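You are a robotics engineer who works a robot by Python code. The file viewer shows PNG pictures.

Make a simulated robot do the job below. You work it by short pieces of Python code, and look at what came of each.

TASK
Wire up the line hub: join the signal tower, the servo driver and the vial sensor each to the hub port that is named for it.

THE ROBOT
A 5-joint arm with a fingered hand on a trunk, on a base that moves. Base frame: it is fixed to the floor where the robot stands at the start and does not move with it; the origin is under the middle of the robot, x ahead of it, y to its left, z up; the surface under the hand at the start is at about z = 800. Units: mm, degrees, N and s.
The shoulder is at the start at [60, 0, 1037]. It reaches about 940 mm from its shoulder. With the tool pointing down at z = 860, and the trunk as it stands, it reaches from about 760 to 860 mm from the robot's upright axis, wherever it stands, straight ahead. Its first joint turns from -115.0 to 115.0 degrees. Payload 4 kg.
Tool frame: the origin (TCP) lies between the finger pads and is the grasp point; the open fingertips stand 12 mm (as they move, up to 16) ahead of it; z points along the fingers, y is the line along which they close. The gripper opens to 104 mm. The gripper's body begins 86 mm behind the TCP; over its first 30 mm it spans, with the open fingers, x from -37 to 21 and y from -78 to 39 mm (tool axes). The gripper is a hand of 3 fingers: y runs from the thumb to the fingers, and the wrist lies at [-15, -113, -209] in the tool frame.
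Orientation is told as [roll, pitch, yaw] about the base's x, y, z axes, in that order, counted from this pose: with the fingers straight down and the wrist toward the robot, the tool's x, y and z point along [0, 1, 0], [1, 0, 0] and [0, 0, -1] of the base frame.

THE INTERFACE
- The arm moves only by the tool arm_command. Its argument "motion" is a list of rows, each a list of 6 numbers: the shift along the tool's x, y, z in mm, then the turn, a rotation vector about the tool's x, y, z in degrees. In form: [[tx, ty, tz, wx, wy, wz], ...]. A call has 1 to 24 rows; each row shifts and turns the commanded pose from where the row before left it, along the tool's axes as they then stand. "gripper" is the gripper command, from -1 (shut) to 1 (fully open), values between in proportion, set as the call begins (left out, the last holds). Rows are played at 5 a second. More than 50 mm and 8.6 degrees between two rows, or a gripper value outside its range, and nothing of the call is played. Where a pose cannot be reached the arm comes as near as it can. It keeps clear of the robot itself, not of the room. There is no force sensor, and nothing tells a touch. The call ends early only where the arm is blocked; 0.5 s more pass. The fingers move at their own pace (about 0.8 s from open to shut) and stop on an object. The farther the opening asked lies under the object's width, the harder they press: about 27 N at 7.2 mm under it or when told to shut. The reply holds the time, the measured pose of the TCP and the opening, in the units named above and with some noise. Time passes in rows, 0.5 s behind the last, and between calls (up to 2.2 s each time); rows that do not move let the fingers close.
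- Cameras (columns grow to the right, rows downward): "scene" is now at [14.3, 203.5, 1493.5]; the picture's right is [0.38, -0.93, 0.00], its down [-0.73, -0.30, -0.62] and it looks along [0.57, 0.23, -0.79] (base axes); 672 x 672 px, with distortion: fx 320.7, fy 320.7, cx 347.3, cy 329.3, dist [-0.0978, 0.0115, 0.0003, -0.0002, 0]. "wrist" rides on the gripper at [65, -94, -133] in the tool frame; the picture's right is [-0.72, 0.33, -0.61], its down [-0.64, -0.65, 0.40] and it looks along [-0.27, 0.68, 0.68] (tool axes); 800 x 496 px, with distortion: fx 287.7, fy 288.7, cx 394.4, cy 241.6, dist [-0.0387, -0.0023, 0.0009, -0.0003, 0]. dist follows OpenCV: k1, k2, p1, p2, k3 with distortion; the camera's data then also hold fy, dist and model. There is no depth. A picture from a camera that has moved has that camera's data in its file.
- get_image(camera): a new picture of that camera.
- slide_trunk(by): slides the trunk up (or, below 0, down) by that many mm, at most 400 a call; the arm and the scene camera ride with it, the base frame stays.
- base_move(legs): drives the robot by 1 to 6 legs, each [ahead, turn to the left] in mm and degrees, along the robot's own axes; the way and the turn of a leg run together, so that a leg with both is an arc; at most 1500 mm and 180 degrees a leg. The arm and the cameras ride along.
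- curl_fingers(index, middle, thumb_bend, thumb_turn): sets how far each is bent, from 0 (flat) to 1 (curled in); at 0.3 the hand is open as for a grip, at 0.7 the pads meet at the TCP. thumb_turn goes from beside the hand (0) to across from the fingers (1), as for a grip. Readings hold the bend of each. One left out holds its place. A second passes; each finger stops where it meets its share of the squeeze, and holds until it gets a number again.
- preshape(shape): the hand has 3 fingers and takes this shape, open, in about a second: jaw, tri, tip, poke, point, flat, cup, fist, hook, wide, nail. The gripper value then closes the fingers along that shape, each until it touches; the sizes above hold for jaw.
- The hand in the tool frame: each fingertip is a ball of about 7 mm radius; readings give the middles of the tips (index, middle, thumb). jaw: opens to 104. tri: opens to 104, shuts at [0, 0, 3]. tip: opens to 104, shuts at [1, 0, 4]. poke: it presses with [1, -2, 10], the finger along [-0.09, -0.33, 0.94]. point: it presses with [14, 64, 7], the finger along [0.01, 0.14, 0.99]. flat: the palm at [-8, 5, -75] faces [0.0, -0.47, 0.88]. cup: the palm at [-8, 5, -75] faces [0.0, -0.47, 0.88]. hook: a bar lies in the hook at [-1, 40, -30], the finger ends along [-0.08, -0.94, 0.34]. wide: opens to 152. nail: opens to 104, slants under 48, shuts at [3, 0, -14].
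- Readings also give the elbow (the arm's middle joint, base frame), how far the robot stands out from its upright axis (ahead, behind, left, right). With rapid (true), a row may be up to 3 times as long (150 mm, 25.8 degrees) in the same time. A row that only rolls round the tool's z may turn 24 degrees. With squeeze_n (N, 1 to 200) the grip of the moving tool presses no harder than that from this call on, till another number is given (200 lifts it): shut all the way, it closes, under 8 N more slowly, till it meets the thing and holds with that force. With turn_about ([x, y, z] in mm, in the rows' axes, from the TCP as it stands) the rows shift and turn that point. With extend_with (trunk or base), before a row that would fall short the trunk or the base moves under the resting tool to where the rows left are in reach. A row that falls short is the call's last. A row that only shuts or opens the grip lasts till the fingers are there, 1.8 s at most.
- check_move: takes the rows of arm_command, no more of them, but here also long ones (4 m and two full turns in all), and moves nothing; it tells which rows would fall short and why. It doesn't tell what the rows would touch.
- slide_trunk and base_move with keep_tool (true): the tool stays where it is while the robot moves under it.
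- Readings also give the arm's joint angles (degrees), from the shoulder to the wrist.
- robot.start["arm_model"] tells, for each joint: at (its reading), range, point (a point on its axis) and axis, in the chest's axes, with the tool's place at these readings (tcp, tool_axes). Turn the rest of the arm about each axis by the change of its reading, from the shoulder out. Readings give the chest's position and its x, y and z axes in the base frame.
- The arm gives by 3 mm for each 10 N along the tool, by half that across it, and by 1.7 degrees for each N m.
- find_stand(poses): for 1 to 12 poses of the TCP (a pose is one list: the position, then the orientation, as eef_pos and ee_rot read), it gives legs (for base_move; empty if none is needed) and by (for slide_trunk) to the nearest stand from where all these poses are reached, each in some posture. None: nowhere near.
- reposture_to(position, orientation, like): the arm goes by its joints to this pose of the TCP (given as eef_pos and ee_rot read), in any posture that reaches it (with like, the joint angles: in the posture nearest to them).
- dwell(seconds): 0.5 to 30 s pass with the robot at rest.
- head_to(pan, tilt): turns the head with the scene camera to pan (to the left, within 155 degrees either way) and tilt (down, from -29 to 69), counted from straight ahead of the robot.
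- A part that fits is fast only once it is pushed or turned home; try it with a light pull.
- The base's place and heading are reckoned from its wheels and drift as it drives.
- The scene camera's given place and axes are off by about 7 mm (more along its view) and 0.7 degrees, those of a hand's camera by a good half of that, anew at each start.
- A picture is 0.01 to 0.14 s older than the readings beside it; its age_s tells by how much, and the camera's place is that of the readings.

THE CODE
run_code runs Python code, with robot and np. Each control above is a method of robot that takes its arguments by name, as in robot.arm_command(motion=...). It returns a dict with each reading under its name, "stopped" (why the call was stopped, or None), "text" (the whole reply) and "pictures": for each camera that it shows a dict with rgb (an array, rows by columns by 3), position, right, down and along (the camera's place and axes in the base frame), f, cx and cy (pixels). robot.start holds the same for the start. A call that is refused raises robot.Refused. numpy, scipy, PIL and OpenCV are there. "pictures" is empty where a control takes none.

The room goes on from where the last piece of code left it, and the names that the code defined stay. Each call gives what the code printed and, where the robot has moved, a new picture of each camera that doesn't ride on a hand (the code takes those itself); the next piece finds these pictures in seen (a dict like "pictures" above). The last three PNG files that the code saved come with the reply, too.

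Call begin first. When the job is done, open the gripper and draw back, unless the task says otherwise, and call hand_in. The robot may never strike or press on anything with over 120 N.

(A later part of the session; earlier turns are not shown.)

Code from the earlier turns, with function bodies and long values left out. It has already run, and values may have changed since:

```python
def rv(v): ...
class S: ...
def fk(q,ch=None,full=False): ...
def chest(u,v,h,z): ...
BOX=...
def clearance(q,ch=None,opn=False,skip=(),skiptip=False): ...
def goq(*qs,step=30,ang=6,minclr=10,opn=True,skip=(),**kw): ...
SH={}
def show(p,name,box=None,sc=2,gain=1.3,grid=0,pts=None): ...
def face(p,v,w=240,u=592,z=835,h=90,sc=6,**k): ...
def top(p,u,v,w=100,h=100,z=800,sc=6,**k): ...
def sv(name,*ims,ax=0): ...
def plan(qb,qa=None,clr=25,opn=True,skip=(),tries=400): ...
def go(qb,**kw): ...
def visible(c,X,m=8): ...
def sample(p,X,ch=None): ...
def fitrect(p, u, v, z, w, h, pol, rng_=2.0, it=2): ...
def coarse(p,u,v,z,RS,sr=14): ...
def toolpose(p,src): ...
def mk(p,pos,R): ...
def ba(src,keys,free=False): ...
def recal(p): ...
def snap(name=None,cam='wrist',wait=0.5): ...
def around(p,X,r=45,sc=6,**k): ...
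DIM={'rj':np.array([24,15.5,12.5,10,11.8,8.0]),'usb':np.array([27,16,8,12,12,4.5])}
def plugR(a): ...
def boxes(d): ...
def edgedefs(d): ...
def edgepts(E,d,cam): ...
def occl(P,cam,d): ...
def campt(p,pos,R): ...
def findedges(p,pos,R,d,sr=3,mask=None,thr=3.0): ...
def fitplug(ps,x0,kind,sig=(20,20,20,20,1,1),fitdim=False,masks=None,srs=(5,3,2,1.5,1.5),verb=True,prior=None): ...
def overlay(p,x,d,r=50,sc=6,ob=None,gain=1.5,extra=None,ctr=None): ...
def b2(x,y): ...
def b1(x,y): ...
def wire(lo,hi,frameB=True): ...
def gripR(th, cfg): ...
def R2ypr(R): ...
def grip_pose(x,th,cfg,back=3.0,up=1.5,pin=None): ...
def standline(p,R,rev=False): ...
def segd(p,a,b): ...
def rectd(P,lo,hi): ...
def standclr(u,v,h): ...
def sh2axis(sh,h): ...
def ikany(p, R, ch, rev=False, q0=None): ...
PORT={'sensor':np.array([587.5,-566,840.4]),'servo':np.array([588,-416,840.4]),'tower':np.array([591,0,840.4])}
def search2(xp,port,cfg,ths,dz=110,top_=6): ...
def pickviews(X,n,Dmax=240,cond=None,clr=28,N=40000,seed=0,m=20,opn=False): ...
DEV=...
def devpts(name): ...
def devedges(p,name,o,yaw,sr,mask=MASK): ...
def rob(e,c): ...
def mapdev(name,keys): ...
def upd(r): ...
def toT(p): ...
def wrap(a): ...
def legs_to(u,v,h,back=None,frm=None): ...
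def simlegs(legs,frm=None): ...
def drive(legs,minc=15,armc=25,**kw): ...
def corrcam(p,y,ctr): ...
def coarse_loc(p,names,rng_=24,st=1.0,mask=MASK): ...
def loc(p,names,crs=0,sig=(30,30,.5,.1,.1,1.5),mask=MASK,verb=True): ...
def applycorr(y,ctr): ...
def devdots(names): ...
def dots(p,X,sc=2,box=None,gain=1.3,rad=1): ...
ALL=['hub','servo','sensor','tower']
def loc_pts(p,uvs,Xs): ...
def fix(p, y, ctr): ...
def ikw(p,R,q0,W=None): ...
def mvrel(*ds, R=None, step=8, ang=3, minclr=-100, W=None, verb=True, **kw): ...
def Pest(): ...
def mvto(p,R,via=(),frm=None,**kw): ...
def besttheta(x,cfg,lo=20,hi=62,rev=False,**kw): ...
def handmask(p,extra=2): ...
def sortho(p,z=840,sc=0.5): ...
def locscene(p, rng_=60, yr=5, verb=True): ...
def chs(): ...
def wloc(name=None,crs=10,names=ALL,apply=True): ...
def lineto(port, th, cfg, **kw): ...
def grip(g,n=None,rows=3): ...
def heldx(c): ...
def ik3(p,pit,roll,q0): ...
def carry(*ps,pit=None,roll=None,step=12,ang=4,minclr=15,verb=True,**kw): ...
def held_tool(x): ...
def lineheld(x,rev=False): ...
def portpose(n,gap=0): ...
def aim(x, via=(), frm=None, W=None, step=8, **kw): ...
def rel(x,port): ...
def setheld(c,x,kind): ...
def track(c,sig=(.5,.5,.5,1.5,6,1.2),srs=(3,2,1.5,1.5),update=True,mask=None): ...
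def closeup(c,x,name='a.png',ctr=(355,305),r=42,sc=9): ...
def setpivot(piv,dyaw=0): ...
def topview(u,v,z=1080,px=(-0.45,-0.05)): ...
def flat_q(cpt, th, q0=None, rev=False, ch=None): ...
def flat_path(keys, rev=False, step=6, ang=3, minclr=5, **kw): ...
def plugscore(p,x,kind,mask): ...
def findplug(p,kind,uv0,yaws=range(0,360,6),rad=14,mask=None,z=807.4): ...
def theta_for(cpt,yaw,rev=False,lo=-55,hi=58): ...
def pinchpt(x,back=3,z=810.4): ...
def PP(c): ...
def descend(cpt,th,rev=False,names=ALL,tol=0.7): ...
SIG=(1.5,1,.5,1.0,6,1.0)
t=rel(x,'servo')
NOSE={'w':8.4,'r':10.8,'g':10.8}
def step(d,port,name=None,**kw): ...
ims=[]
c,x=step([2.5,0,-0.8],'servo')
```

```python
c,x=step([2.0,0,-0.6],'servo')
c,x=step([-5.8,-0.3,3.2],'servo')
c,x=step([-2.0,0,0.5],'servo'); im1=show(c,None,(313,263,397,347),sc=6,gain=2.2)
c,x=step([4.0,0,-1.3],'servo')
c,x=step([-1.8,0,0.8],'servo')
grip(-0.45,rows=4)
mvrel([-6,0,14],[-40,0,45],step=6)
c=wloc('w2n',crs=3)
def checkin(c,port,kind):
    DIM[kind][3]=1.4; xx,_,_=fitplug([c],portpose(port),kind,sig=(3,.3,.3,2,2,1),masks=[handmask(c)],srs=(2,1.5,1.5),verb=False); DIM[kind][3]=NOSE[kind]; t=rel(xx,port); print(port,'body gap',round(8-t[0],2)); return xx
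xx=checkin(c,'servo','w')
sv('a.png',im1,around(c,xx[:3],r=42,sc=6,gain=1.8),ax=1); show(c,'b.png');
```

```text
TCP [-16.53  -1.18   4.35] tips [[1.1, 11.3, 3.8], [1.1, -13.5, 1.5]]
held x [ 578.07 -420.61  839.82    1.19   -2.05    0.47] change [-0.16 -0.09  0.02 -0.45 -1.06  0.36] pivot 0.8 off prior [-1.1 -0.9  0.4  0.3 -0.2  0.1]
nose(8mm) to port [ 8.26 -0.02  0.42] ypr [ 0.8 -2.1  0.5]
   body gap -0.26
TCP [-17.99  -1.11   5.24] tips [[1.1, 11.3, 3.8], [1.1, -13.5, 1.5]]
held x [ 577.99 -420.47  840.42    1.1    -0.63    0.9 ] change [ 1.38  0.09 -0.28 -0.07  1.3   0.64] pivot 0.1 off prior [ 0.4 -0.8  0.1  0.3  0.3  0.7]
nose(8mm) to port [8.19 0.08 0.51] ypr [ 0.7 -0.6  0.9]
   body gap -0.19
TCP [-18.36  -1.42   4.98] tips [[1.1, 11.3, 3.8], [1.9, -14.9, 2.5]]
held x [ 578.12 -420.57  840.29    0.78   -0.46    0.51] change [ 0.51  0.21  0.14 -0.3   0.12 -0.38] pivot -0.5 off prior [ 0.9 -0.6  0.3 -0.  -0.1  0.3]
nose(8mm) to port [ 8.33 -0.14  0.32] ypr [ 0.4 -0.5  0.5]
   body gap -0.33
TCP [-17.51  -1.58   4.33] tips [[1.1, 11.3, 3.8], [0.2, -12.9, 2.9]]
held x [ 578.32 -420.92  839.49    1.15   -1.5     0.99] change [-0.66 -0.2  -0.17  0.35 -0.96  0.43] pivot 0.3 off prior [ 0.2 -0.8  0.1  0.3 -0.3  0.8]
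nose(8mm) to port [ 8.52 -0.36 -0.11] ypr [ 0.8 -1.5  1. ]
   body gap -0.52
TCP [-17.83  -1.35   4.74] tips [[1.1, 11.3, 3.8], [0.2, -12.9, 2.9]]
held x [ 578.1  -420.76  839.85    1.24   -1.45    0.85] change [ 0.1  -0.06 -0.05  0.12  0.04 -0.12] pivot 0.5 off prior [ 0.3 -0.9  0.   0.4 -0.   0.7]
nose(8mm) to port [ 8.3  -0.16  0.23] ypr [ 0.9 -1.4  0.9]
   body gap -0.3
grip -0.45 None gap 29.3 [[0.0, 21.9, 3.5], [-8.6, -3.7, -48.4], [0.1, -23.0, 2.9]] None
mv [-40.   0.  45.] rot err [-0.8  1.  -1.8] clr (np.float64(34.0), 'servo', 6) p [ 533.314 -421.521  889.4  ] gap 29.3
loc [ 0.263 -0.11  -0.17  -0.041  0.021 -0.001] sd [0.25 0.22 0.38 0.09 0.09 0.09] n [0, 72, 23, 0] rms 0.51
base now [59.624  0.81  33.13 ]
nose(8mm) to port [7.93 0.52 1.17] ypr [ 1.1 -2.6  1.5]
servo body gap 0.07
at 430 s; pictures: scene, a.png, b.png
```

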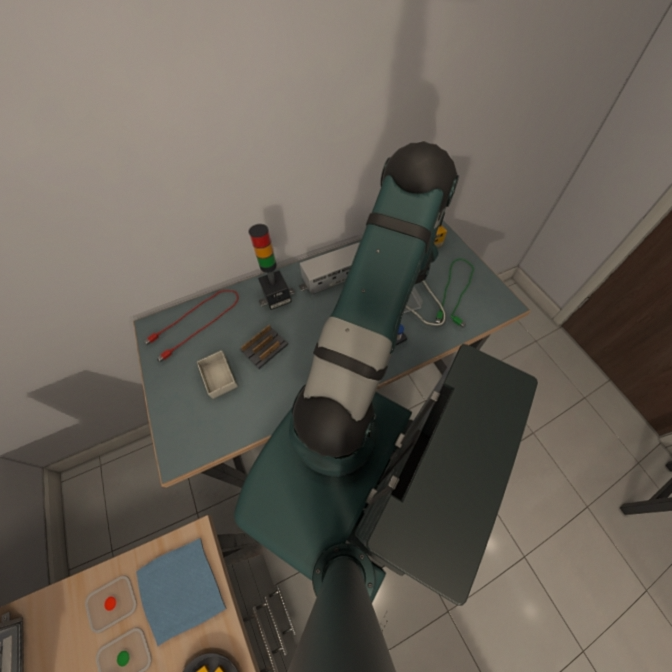

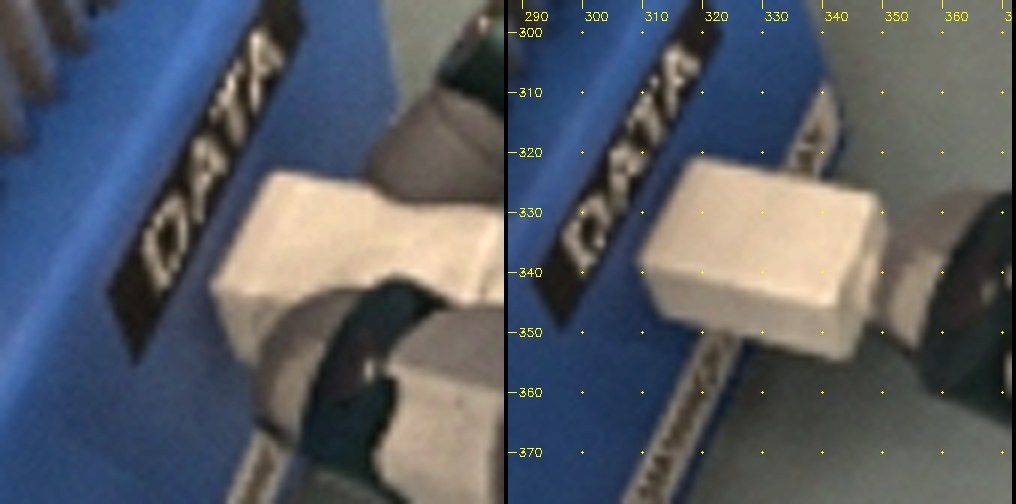

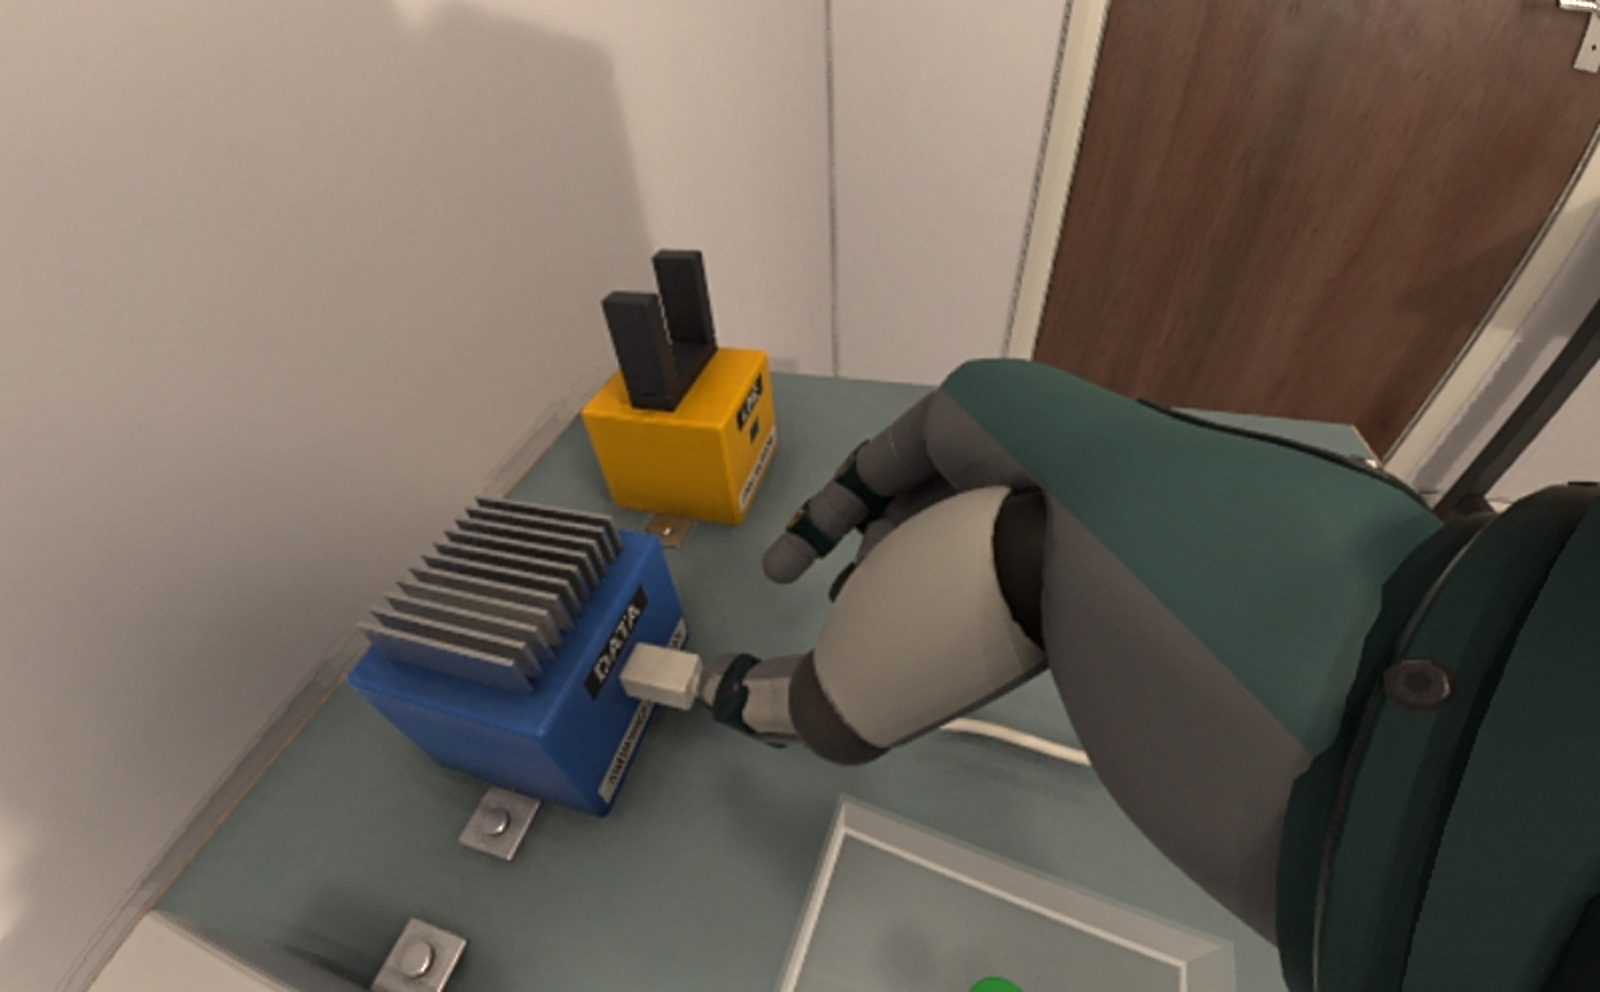

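```python
carry([500,-430,980])
BOX['pw1']=([545,-288,825],[590,-268,850]); BOX['pw2']=([545,-430,825],[590,-410,850])
q=topview(400,-480,1110); go(q,opn=False); c=wloc('top2',crs=3,apply=False)
show(c,'b.png'); top(c,430,-460,480,400,z=806,sc=3,grid=50,name='a.png');
```

```text
carry p [ 500.506 -430.018  981.6  ] q [ 86.6  32.2 119.5 -27.5  57.9] clr (np.float64(80.7), 'clear', 2) gap 29.3
q [ 97.9  58.3  54.2  60.5 -41. ] err [ 0.079  0.255 -0.34   0.348  0.1  ] p [ 372.083 -552.06   954.4  ] clr (np.float64(110.1), 'fins', 0)
loc [ 0.091  0.956 -0.245 -0.039  0.04  -0.042] sd [0.37 0.57 0.36 0.09 0.08 0.11] n [0, 21, 106, 0] rms 0.41
at 436 s; pictures: scene, b.png, a.png
```

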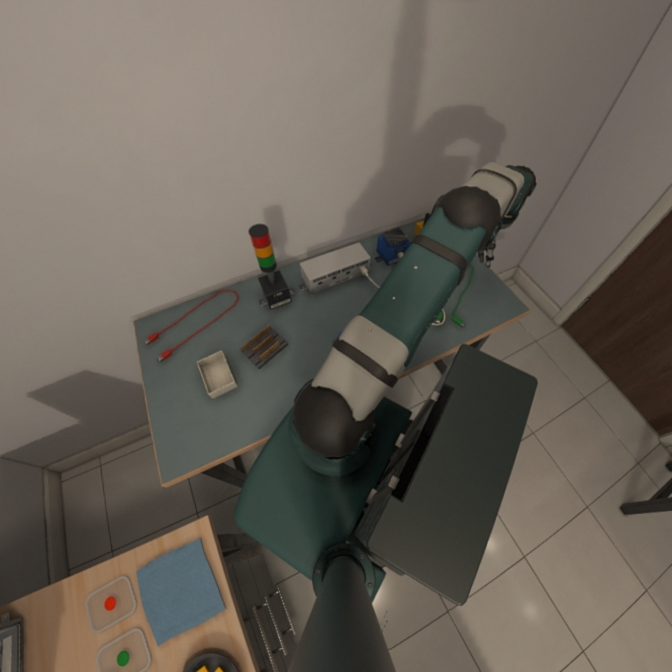

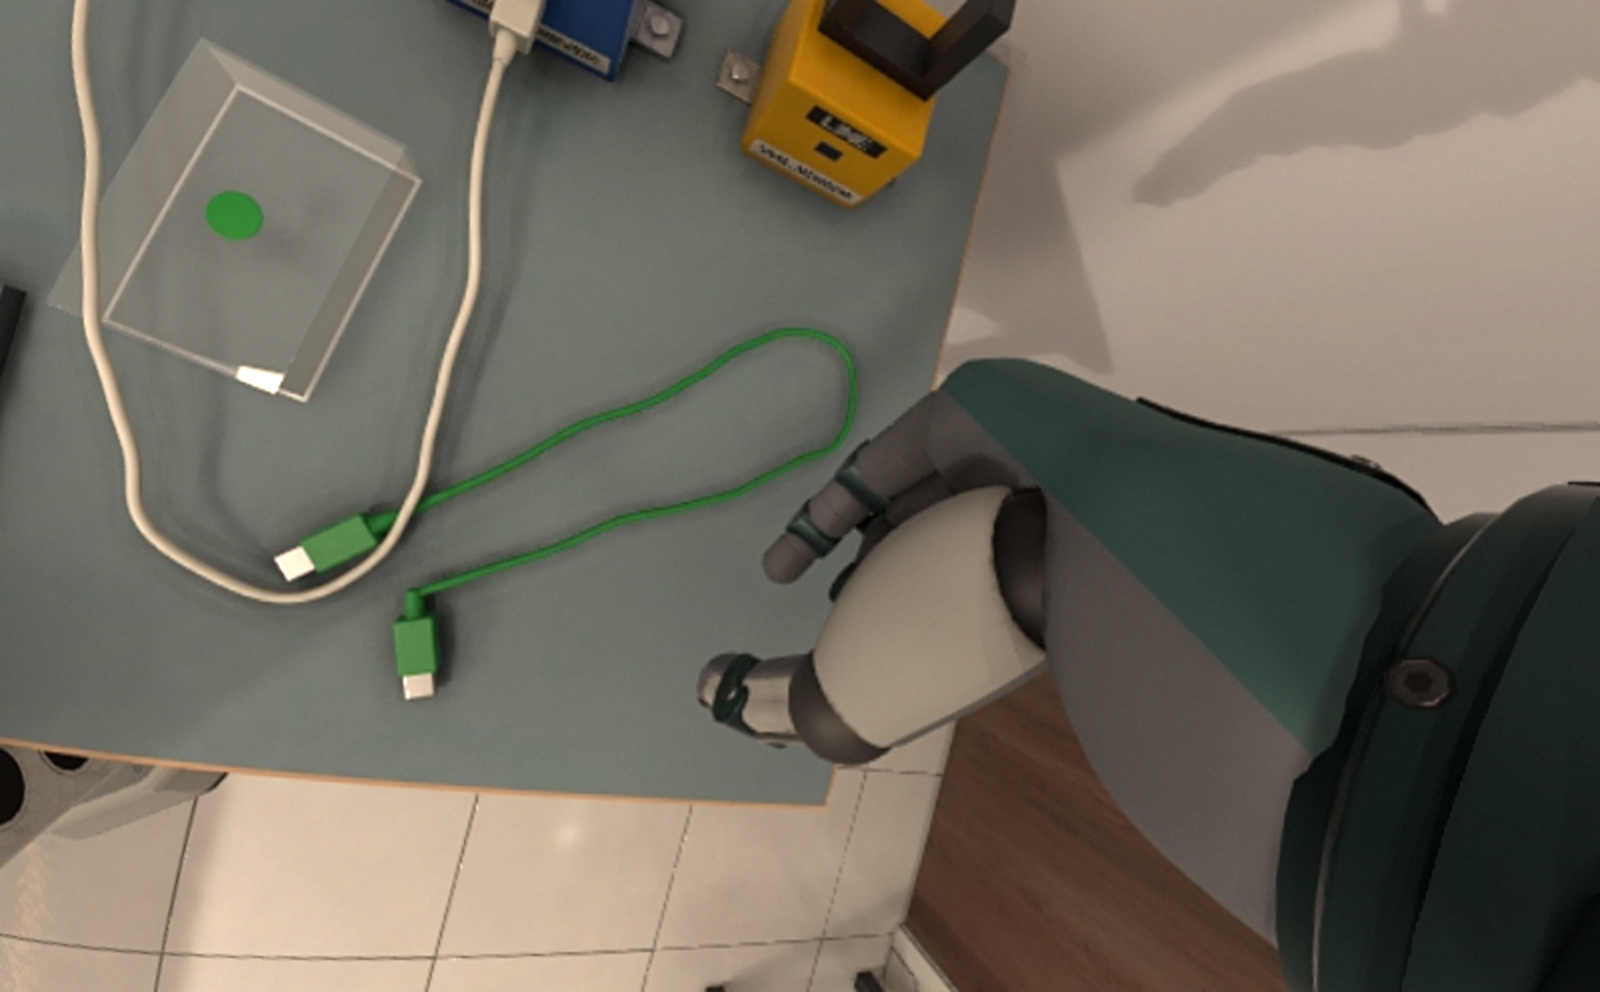

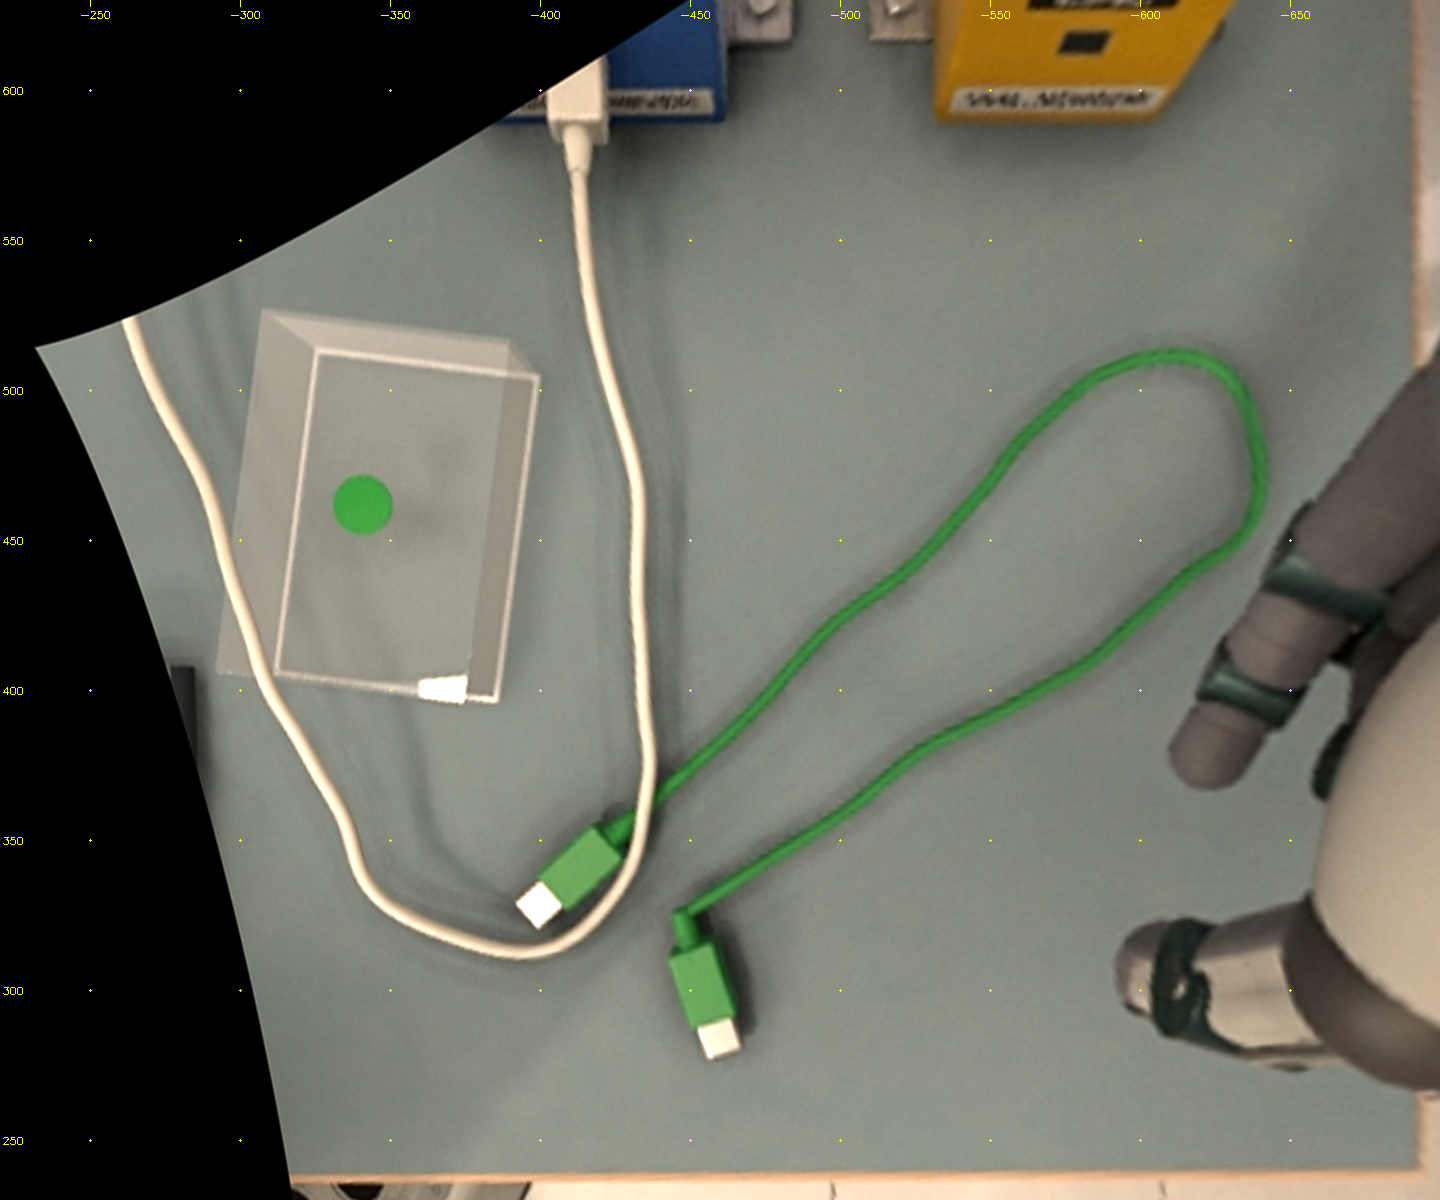

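```python
DIM['g']=np.array([25.4,15.6,12.0,10.8,11.7,7.9]); DIM['r']=DIM['g'].copy()
xg2=findplug(c,'g',[301,-454],range(170,230,4)); xg1=findplug(c,'g',[342,-415],range(110,160,4))
def search3(xp,port,cfg,ths,rev=False,dz=110,dmax=640,jmax=95,n=2):
    out=[]
    for th in ths:
        w1,a1=standline(*grip_pose(xp,th,cfg),rev); w2,a2=standline(*grip_pose(portpose(port),th,cfg))
        for d1 in range(300,dmax+1,20):
            for d2 in range(280,dmax+1,20):
                s1=w1-a1*d1; s2=w2-a2*d2; L=np.linalg.norm(s2-s1); h0=np.degrees(np.arctan2(*(s2-s1)[::-1]))
                for h in (h0,(h0+360)%360-180):
                    js=[abs(wrap(np.degrees(np.arctan2(a[1],a[0]))-h)) for a in(a1,a2)]
                    if max(js)>jmax: continue
                    A1=sh2axis(s1,h);A2=sh2axis(s2,h); c=min(standclr(*(A1+(A2-A1)*t),h) for t in(0,.25,.5,.75,1))
                    if c>20: out.append((L+0.5*abs(d1-(500 if rev else 430))+0.5*abs(d2-430)-2*min(c,60)+max(js),th,A1,A2,h,L,c,d1,d2))
    out.sort(key=lambda t:t[0]); seen_={}
    for o in out:
        if seen_.get(o[1],0)>=n: continue
        seen_[o[1]]=seen_.get(o[1],0)+1; th,A1,A2,h=o[1:5]
        print('th',th,'A1',A1.round(),'A2',A2.round(),'h',round(h),'L',round(o[5]),'clr',round(o[6]),o[7:])
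        for x,A,rv_ in((xp,A1,rev),(portpose(port),A2,False)):
            ch=chest(A[0],A[1],h,1036+dz); q,e,er=ikany(*grip_pose(x,th,cfg),ch,rv_); print('    ',q.round(),round(e,1),er.round(1),clearance(q,ch,skiptip=True))
search3(xg2,'sensor','A',(40,45),rev=True)
```

```text
plug [ 303.536 -454.311  807.341  195.877   -0.019   -0.184] sd [0.118 0.068 0.198 0.352 0.294 0.29 ]  n [100] rms 0.8
plug [ 342.149 -414.575  807.372  132.327   -0.118    0.036] sd [0.099 0.106 0.199 0.28  0.298 0.294]  n [100] rms 0.95
th 45 A1 [  19. -301.] A2 [ 108. -222.] h 42 L 119 clr 61 (500, 380)
     [  73.   65.   92.   80. -121.] 0.0 [ 0. -0. -0.] (np.float64(19.5), 'table', 6)
     [ 88.  52. 120. -47.  59.] 0.0 [-0.  0. -0.] (np.float64(30.7), 'sensor', 6)
th 45 A1 [  13. -293.] A2 [ 116. -229.] h 32 L 121 clr 75 (500, 360)
     [  63.   65.   92.   80. -121.] 0.0 [ 0. -0. -0.] (np.float64(19.5), 'table', 6)
     [ 79.  51. 123. -50.  59.] 0.0 [ 0. -0.  0.] (np.float64(30.7), 'sensor', 6)
th 40 A1 [  14. -277.] A2 [ 128. -203.] h 33 L 137 clr 60 (500, 380)
     [  67.   63.   93.   77. -126.] 0.0 [ 0. -0. -0.] (np.float64(22.0), 'table', 6)
     [ 82.  49. 121. -42.  54.] 0.0 [ 0. -0.  0.] (np.float64(28.3), 'sensor', 6)
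th 40 A1 [   3. -274.] A2 [ 108. -180.] h 42 L 141 clr 60 (520, 420)
     [  76.   64.   88.   80. -126.] 0.0 [ 0. -0. -0.] (np.float64(22.0), 'table', 6)
     [ 91.  52. 113. -37.  54.] 0.0 [-0.  0. -0.] (np.float64(28.3), 'sensor', 6)
at 436 s; pictures: none, as the robot has not moved
```

```python
def relocate(pan=None,tilt=50):
    if pan is None: pan=np.clip(wrap(np.degrees(np.arctan2(-200-S.base[1],590-S.base[0]))-S.base[2]),-150,150)
    upd(robot.head_to(pan=float(pan),tilt=tilt)); ps=snap(cam='scene'); y,ctr=locscene(ps); y=y-np.array([0,0,0,0,0,1.2]); ps=fix(ps,y,ctr); return ps
go([105,8,120,0,0],opn=False); print(S.p)
drive(legs_to(0,-298,33,back=True),armc=60)
ps=relocate()
sv('b.png',dots(ps,devdots(ALL),box=(150,170,550,420),sc=3.5))
```

```text
q [104.9   7.8 120.4  -0.5   0. ] err [-0.1 -0.2  0.4 -0.5  0. ] p [ 295.988 -483.145 1115.9  ] clr (np.float64(140.5), 'table', 0)
[ 295.988 -483.145 1115.9  ]
legs [[0.0, 45.6], [-304.6, 0.0], [0.0, -45.7]] base clr 41 arm clr (np.float64(139.4), 'wall', 6)
stopped None base [   6.776 -287.201   34.505] want [   0. -298.   33.]
scene loc [ -0.175 -14.794   0.541] 4322.367995961507 [3922, 3853, 2848]
base now [   6.557 -295.289   33.863]
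at 447 s; pictures: scene, b.png
```

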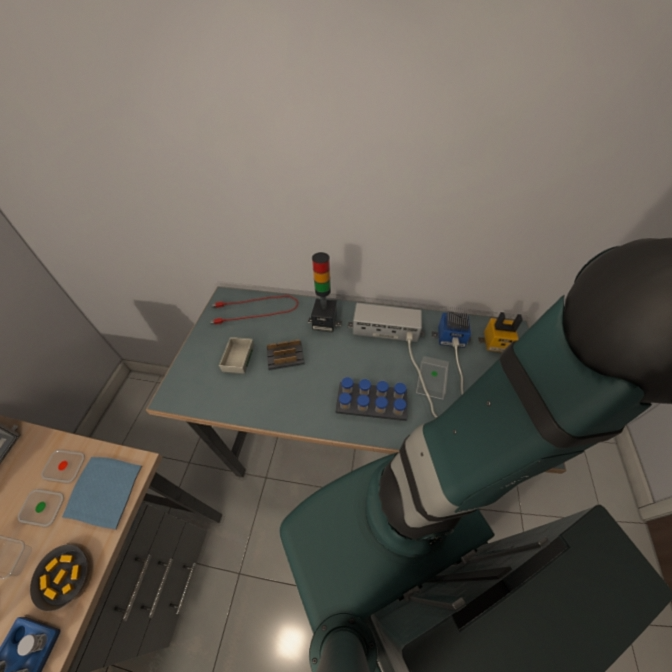

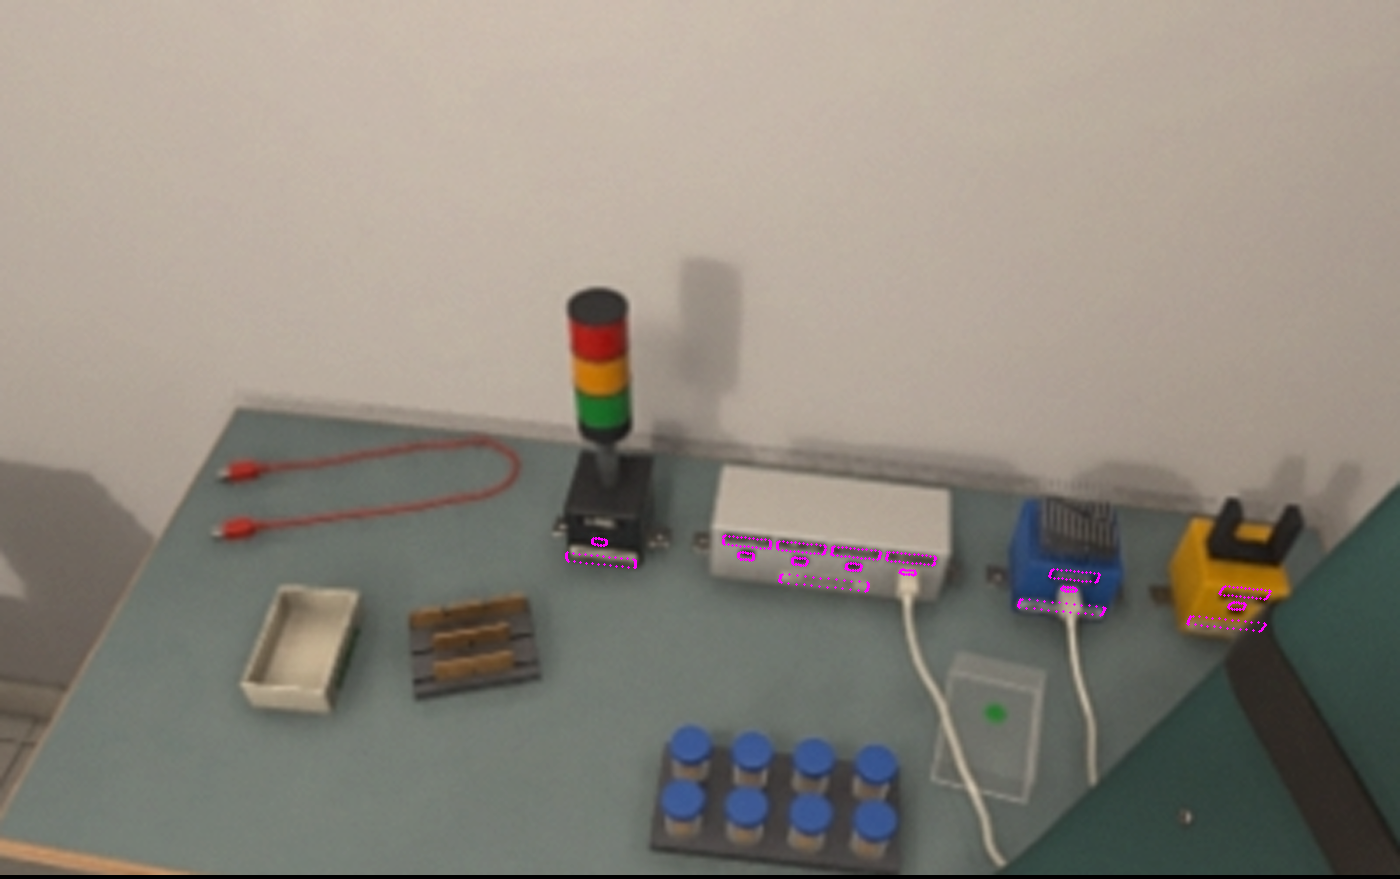

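```python
DEV['hub']['R']=[r for r in DEV['hub']['R'] if not(r[0]==-72 and r[1]==0)]; DEV['servo']['R']=DEV['servo']['R'][1:]
q,_=flat_q(np.array([450,-500,910]),30); go(q,opn=False); c=wloc(crs=10)
cpt=pinchpt(xg2,back=2.5,z=809.7); th,e=theta_for(cpt,xg2[3],rev=True); print(th,e)
qr,yw=flat_q(cpt+[30,0,120],th,rev=True); print(qr,yw,clearance(qr))
S.pit=S.q[1:4].sum(); S.roll=S.q[4]; print(S.pit,S.roll,qr[1:4].sum(),qr[4])
carry([370,-480,950],step=20)
carry(fk(qr)[0],pit=qr[1:4].sum(),roll=qr[4],ang=7,step=20)
c=snap('g2a'); xg2=findplug(c,'g',xg2[:2],range(180,215,4),rad=5)
sv('a.png',overlay(c,xg2,DIM['g'],r=70,sc=5)); show(c,'b.png');
```

```text
q [ 69.7  28.4 140.7 -35.5  43.8] err [ 0.106 -0.011  0.064 -0.199 -0.018] p [ 448.785 -500.953  913.6  ] clr (np.float64(101.1), 'table', 0)
loc [-4.579  1.827 -0.759 -0.014  0.065  0.378] sd [0.21 0.29 0.24 0.07 0.08 0.07] n [0, 74, 106, 0] rms 0.45
base now [   0.632 -296.39    34.242]
48.0 0.013489362348479972
[  61.328   53.314   89.237   95.134 -118.435] -161.6981678463868 (np.float64(91.7), 'prongs', 'fore')
133.6 43.9 237.68466579710088 -118.43496783242318
Traceback (most recent call last):
  File "code76", line 7, in <module>
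    carry([370,-480,950],step=20)
    ~~~~~^^^^^^^^^^^^^^^^^^^^^^^^
  File "code46", line 13, in carry
    t=(done+L*k/n)/tot; q=ik3(a+(b-a)*k/n,pit0+(pit-pit0)*t,r0+(roll-r0)*t,q); poses.append(fk(q)); c=clearance(q,skiptip=True)
                          ~~~^^^^^^^^^^^^^^^^^^^^^^^^^^^^^^^^^^^^^^^^^^^^^^^^
  File "code46", line 5, in ik3
    if np.linalg.norm(o.fun)>.3 or (q<RG[:,0]).any() or (q>RG[:,1]).any(): raise Exception('ik3 %s %s'%(q,o.fun))
                                                                           ^^^^^^^^^^^^^^^^^^^^^^^^^^^^^^^^^^^^^^
Exception: ik3 [ 71.892  20.771 149.185 -36.356  43.9  ] [-0.  0. -0.]
at 451 s; pictures: scene
```

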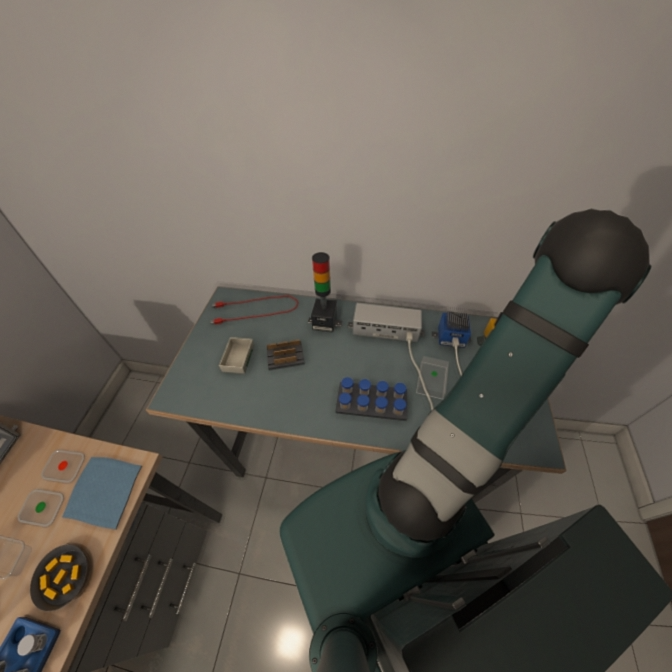

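```python
carry([440,-500,945],pit=150,roll=20,ang=7,step=20)
carry(fk(qr)[0],pit=qr[1:4].sum(),roll=qr[4],ang=7,step=20)
flat_path([(cpt+[45,5,50],th)],rev=True,step=12)
c=snap('g2a'); xg2=findplug(c,'g',xg2[:2],range(180,215,4),rad=5)
sv('a.png',overlay(c,xg2,DIM['g'],r=70,sc=5)); show(c,'b.png');
```

```text
carry p [ 439.049 -500.636  945.   ] q [ 69.   20.5 129.6   0.   19.8] clr (np.float64(134.9), 'table', 6) gap 29.3
carry p [ 339.066 -452.396  932.7  ] q [  61.3   53.2   89.4   95.1 -118.4] clr (np.float64(91.5), 'prongs', 'fore') gap 29.3
flat: pinch [ 351.603 -449.185  858.624] yaw -159.9 clr (np.float64(32.3), 'prongs', 'fore') gap 29.3
plug [ 303.392 -455.596  807.371  197.722    0.036    0.096] sd [0.189 0.103 0.197 0.455 0.282 0.291]  n [138] rms 0.57
at 460 s; pictures: scene, a.png, b.png
```

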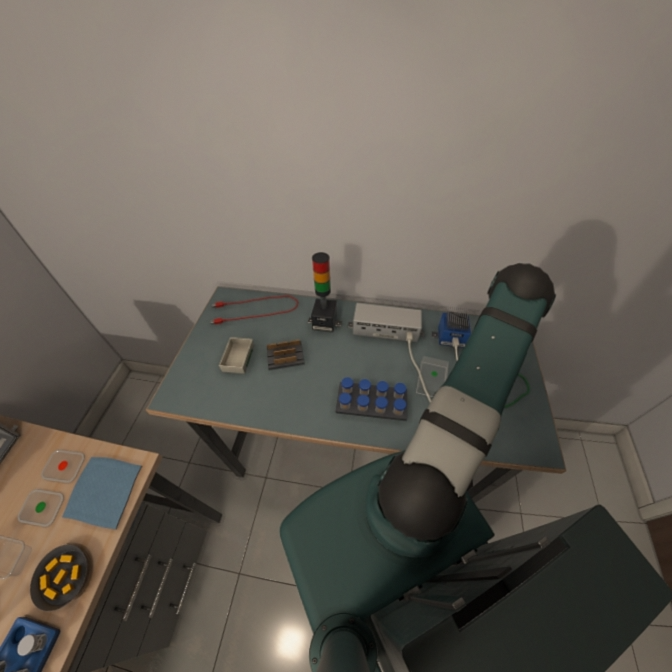

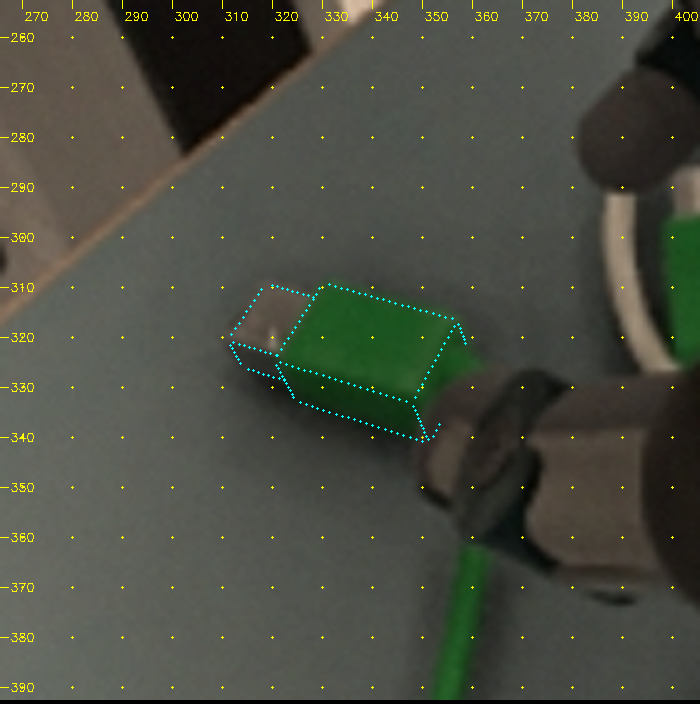

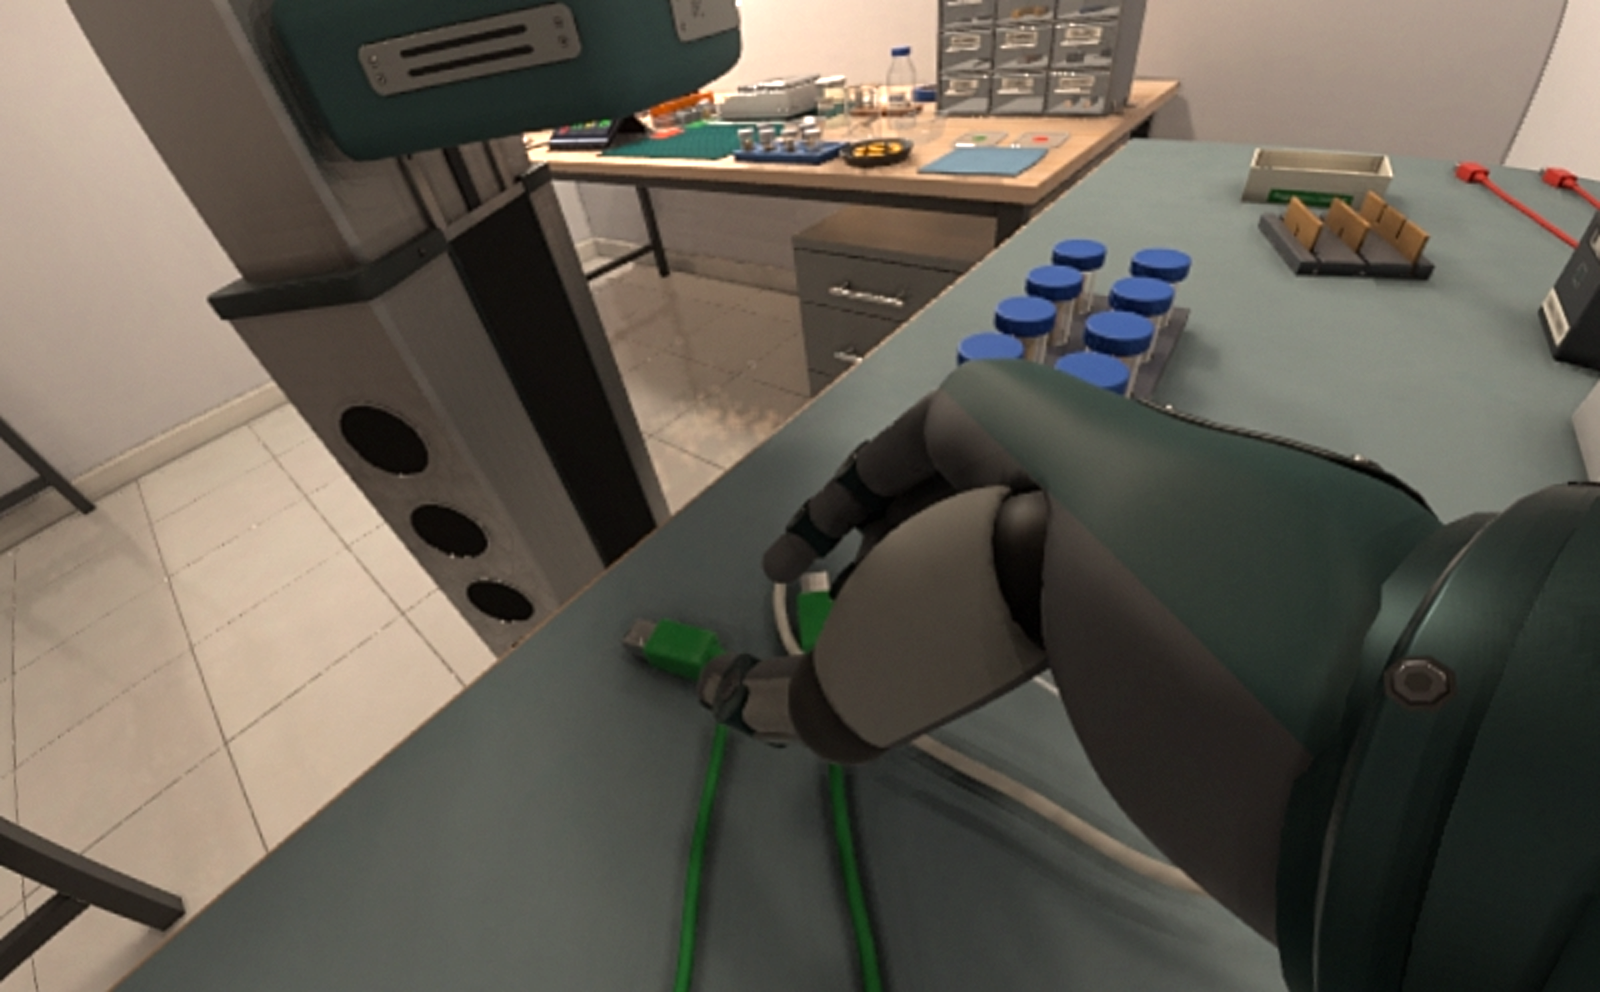

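```python
cpt=pinchpt(xg2,back=2.0,z=809.6); th,e=theta_for(cpt,xg2[3],rev=True); print(th,e); S.th=th; S.cfg='A'
c=descend(cpt,th,rev=True,names=None)
x,_,_=fitplug([c],xg2,'g',sig=(3,3,.15,3,.3,.3),masks=[handmask(c)],srs=(3,2,1.5,1.5)); im0=overlay(c,x,DIM['g'],r=50,sc=5)
e=pinchpt(x,back=2.0,z=809.6)-PP(c); print(e)
if np.linalg.norm(e)>0.7: mvrel(e)
grip(-1,6,rows=8); grip(-1,30,rows=4); c=snap('g2b')
x,_,_=fitplug([c],x,'g',sig=(3,3,.15,8,.3,.3),masks=[handmask(c)],srs=(4,3,2,1.5,1.5)); im1=overlay(c,x,DIM['g'],r=50,sc=5)
setheld(c,x,'g')
mvrel([0,0,12],[15,-10,60],step=5)
c=snap(); SIG=(.5,.5,.5,0.8,6,1.0); x=track(c,sig=SIG)
sv('a.png',im0,im1,overlay(c,x,DIM['g'],r=50,sc=5),ax=1)
```

```text
43.5 0.02757634088999339
flat: pinch [ 305.483 -454.373  827.253] yaw -162.4 clr (np.float64(37.2), 'table', 6) gap 29.3
at hover [ -0.121  -0.654 -17.304]
near [-0.396 -0.11  -0.982]
down [ 1.264  0.274 -0.391]
plug [ 303.192 -455.147  807.448  199.841   -0.193    0.312] sd [0.117 0.098 0.148 0.353 0.283 0.294]  n [113] rms 0.76
[ 1.039  0.793 -0.391]
mv [ 1.039  0.793 -0.391] rot err [-0.1  0.1  0.1] clr (np.float64(20.8), 'table', 6) p [ 306.957 -453.114  812.1  ] gap 28.7
grip -1 6 gap 13.5 [[0.1, 12.8, 4.1], [-7.6, -3.7, -53.7], [0.8, -14.7, 2.8]] None
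grip -1 30 gap 11.9 [[0.6, 10.8, 3.7], [-8.0, -3.1, -58.4], [0.8, -13.5, 3.2]] None
plug [ 304.2   -455.456  807.484  201.022   -0.347    0.395] sd [0.12  0.116 0.148 0.434 0.286 0.295]  n [83] rms 0.74
held [-1.038 -0.993  5.997] rel to nominal [ 3.39  -0.419  0.153] pinch in plug [-0.448  0.394  3.046]
mv [ 15. -10.  60.] rot err [ 0.1 -0.  -0.1] clr (np.float64(25.0), 'table', 6) p [ 323.659 -464.047  870.7  ] gap 11.8
held x [ 320.2  -465.85  866.11 -159.11   -1.36    1.06] change [-0.18  0.27 -0.34  0.01 -1.06  0.67] pivot 1.2 off prior [-0.1  0.3 -0.4  0.   0.1  0.7]
at 472 s; pictures: scene, a.png
```

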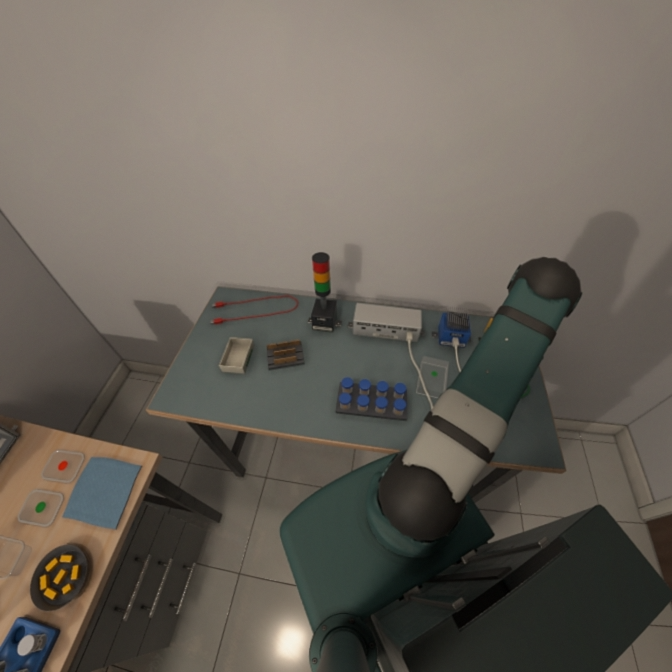

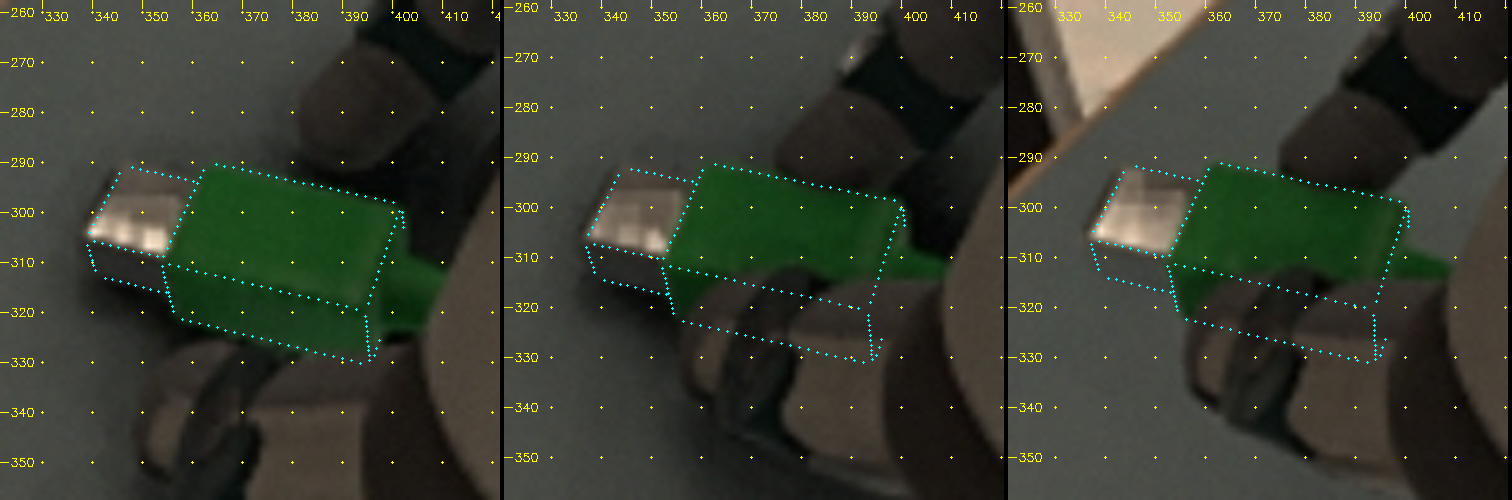

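```python
qf,_=flat_q(np.array([470,-580,1000]),S.th); S.pit=qf[1:4].sum(); S.roll=qf[4]; print(S.pit,S.roll,S.q)
carry([370,-530,960],step=12)
carry([430,-570,1010],pit=180,roll=-35,ang=5,step=12)
carry([470,-580,1030],pit=S.pit,roll=S.roll,ang=5,step=12)
c=snap(); x=track(c,sig=SIG)
upd(robot.head_to(pan=-70,tilt=52)); ps=snap(cam='scene')
show(c,'b.png'); sv('a.png',overlay(c,x,DIM['g'],r=50,sc=5))
```

```text
125.38202038414715 57.62315382019822 [  64.3   57.8   90.6   85.9 -122.3]
carry p [ 370.816 -530.16   960.7  ] q [  69.    57.1   72.3  105.  -122.8] clr (np.float64(72.3), 'prongs', 'fore') gap 12.6
carry p [ 428.698 -569.616 1009.9  ] q [ 72.5  31.7  92.8  55.2 -34.8] clr (np.float64(129.2), 'prongs', 'fore') gap 12.4
carry p [ 470.514 -577.988 1029.5  ] q [ 75.4  16.3 134.5 -25.3  57.6] clr (np.float64(150.7), 'prongs', 6) gap 12.4
held x [ 474.18 -577.73 1024.1    10.07   -2.07    0.19] change [-0.04 -0.03  0.21  0.23 -0.7  -0.72] pivot 2.0 off prior [-0.  -0.3 -0.2  0.2  0.3  0.1]
at 486 s; pictures: scene, b.png, a.png
```

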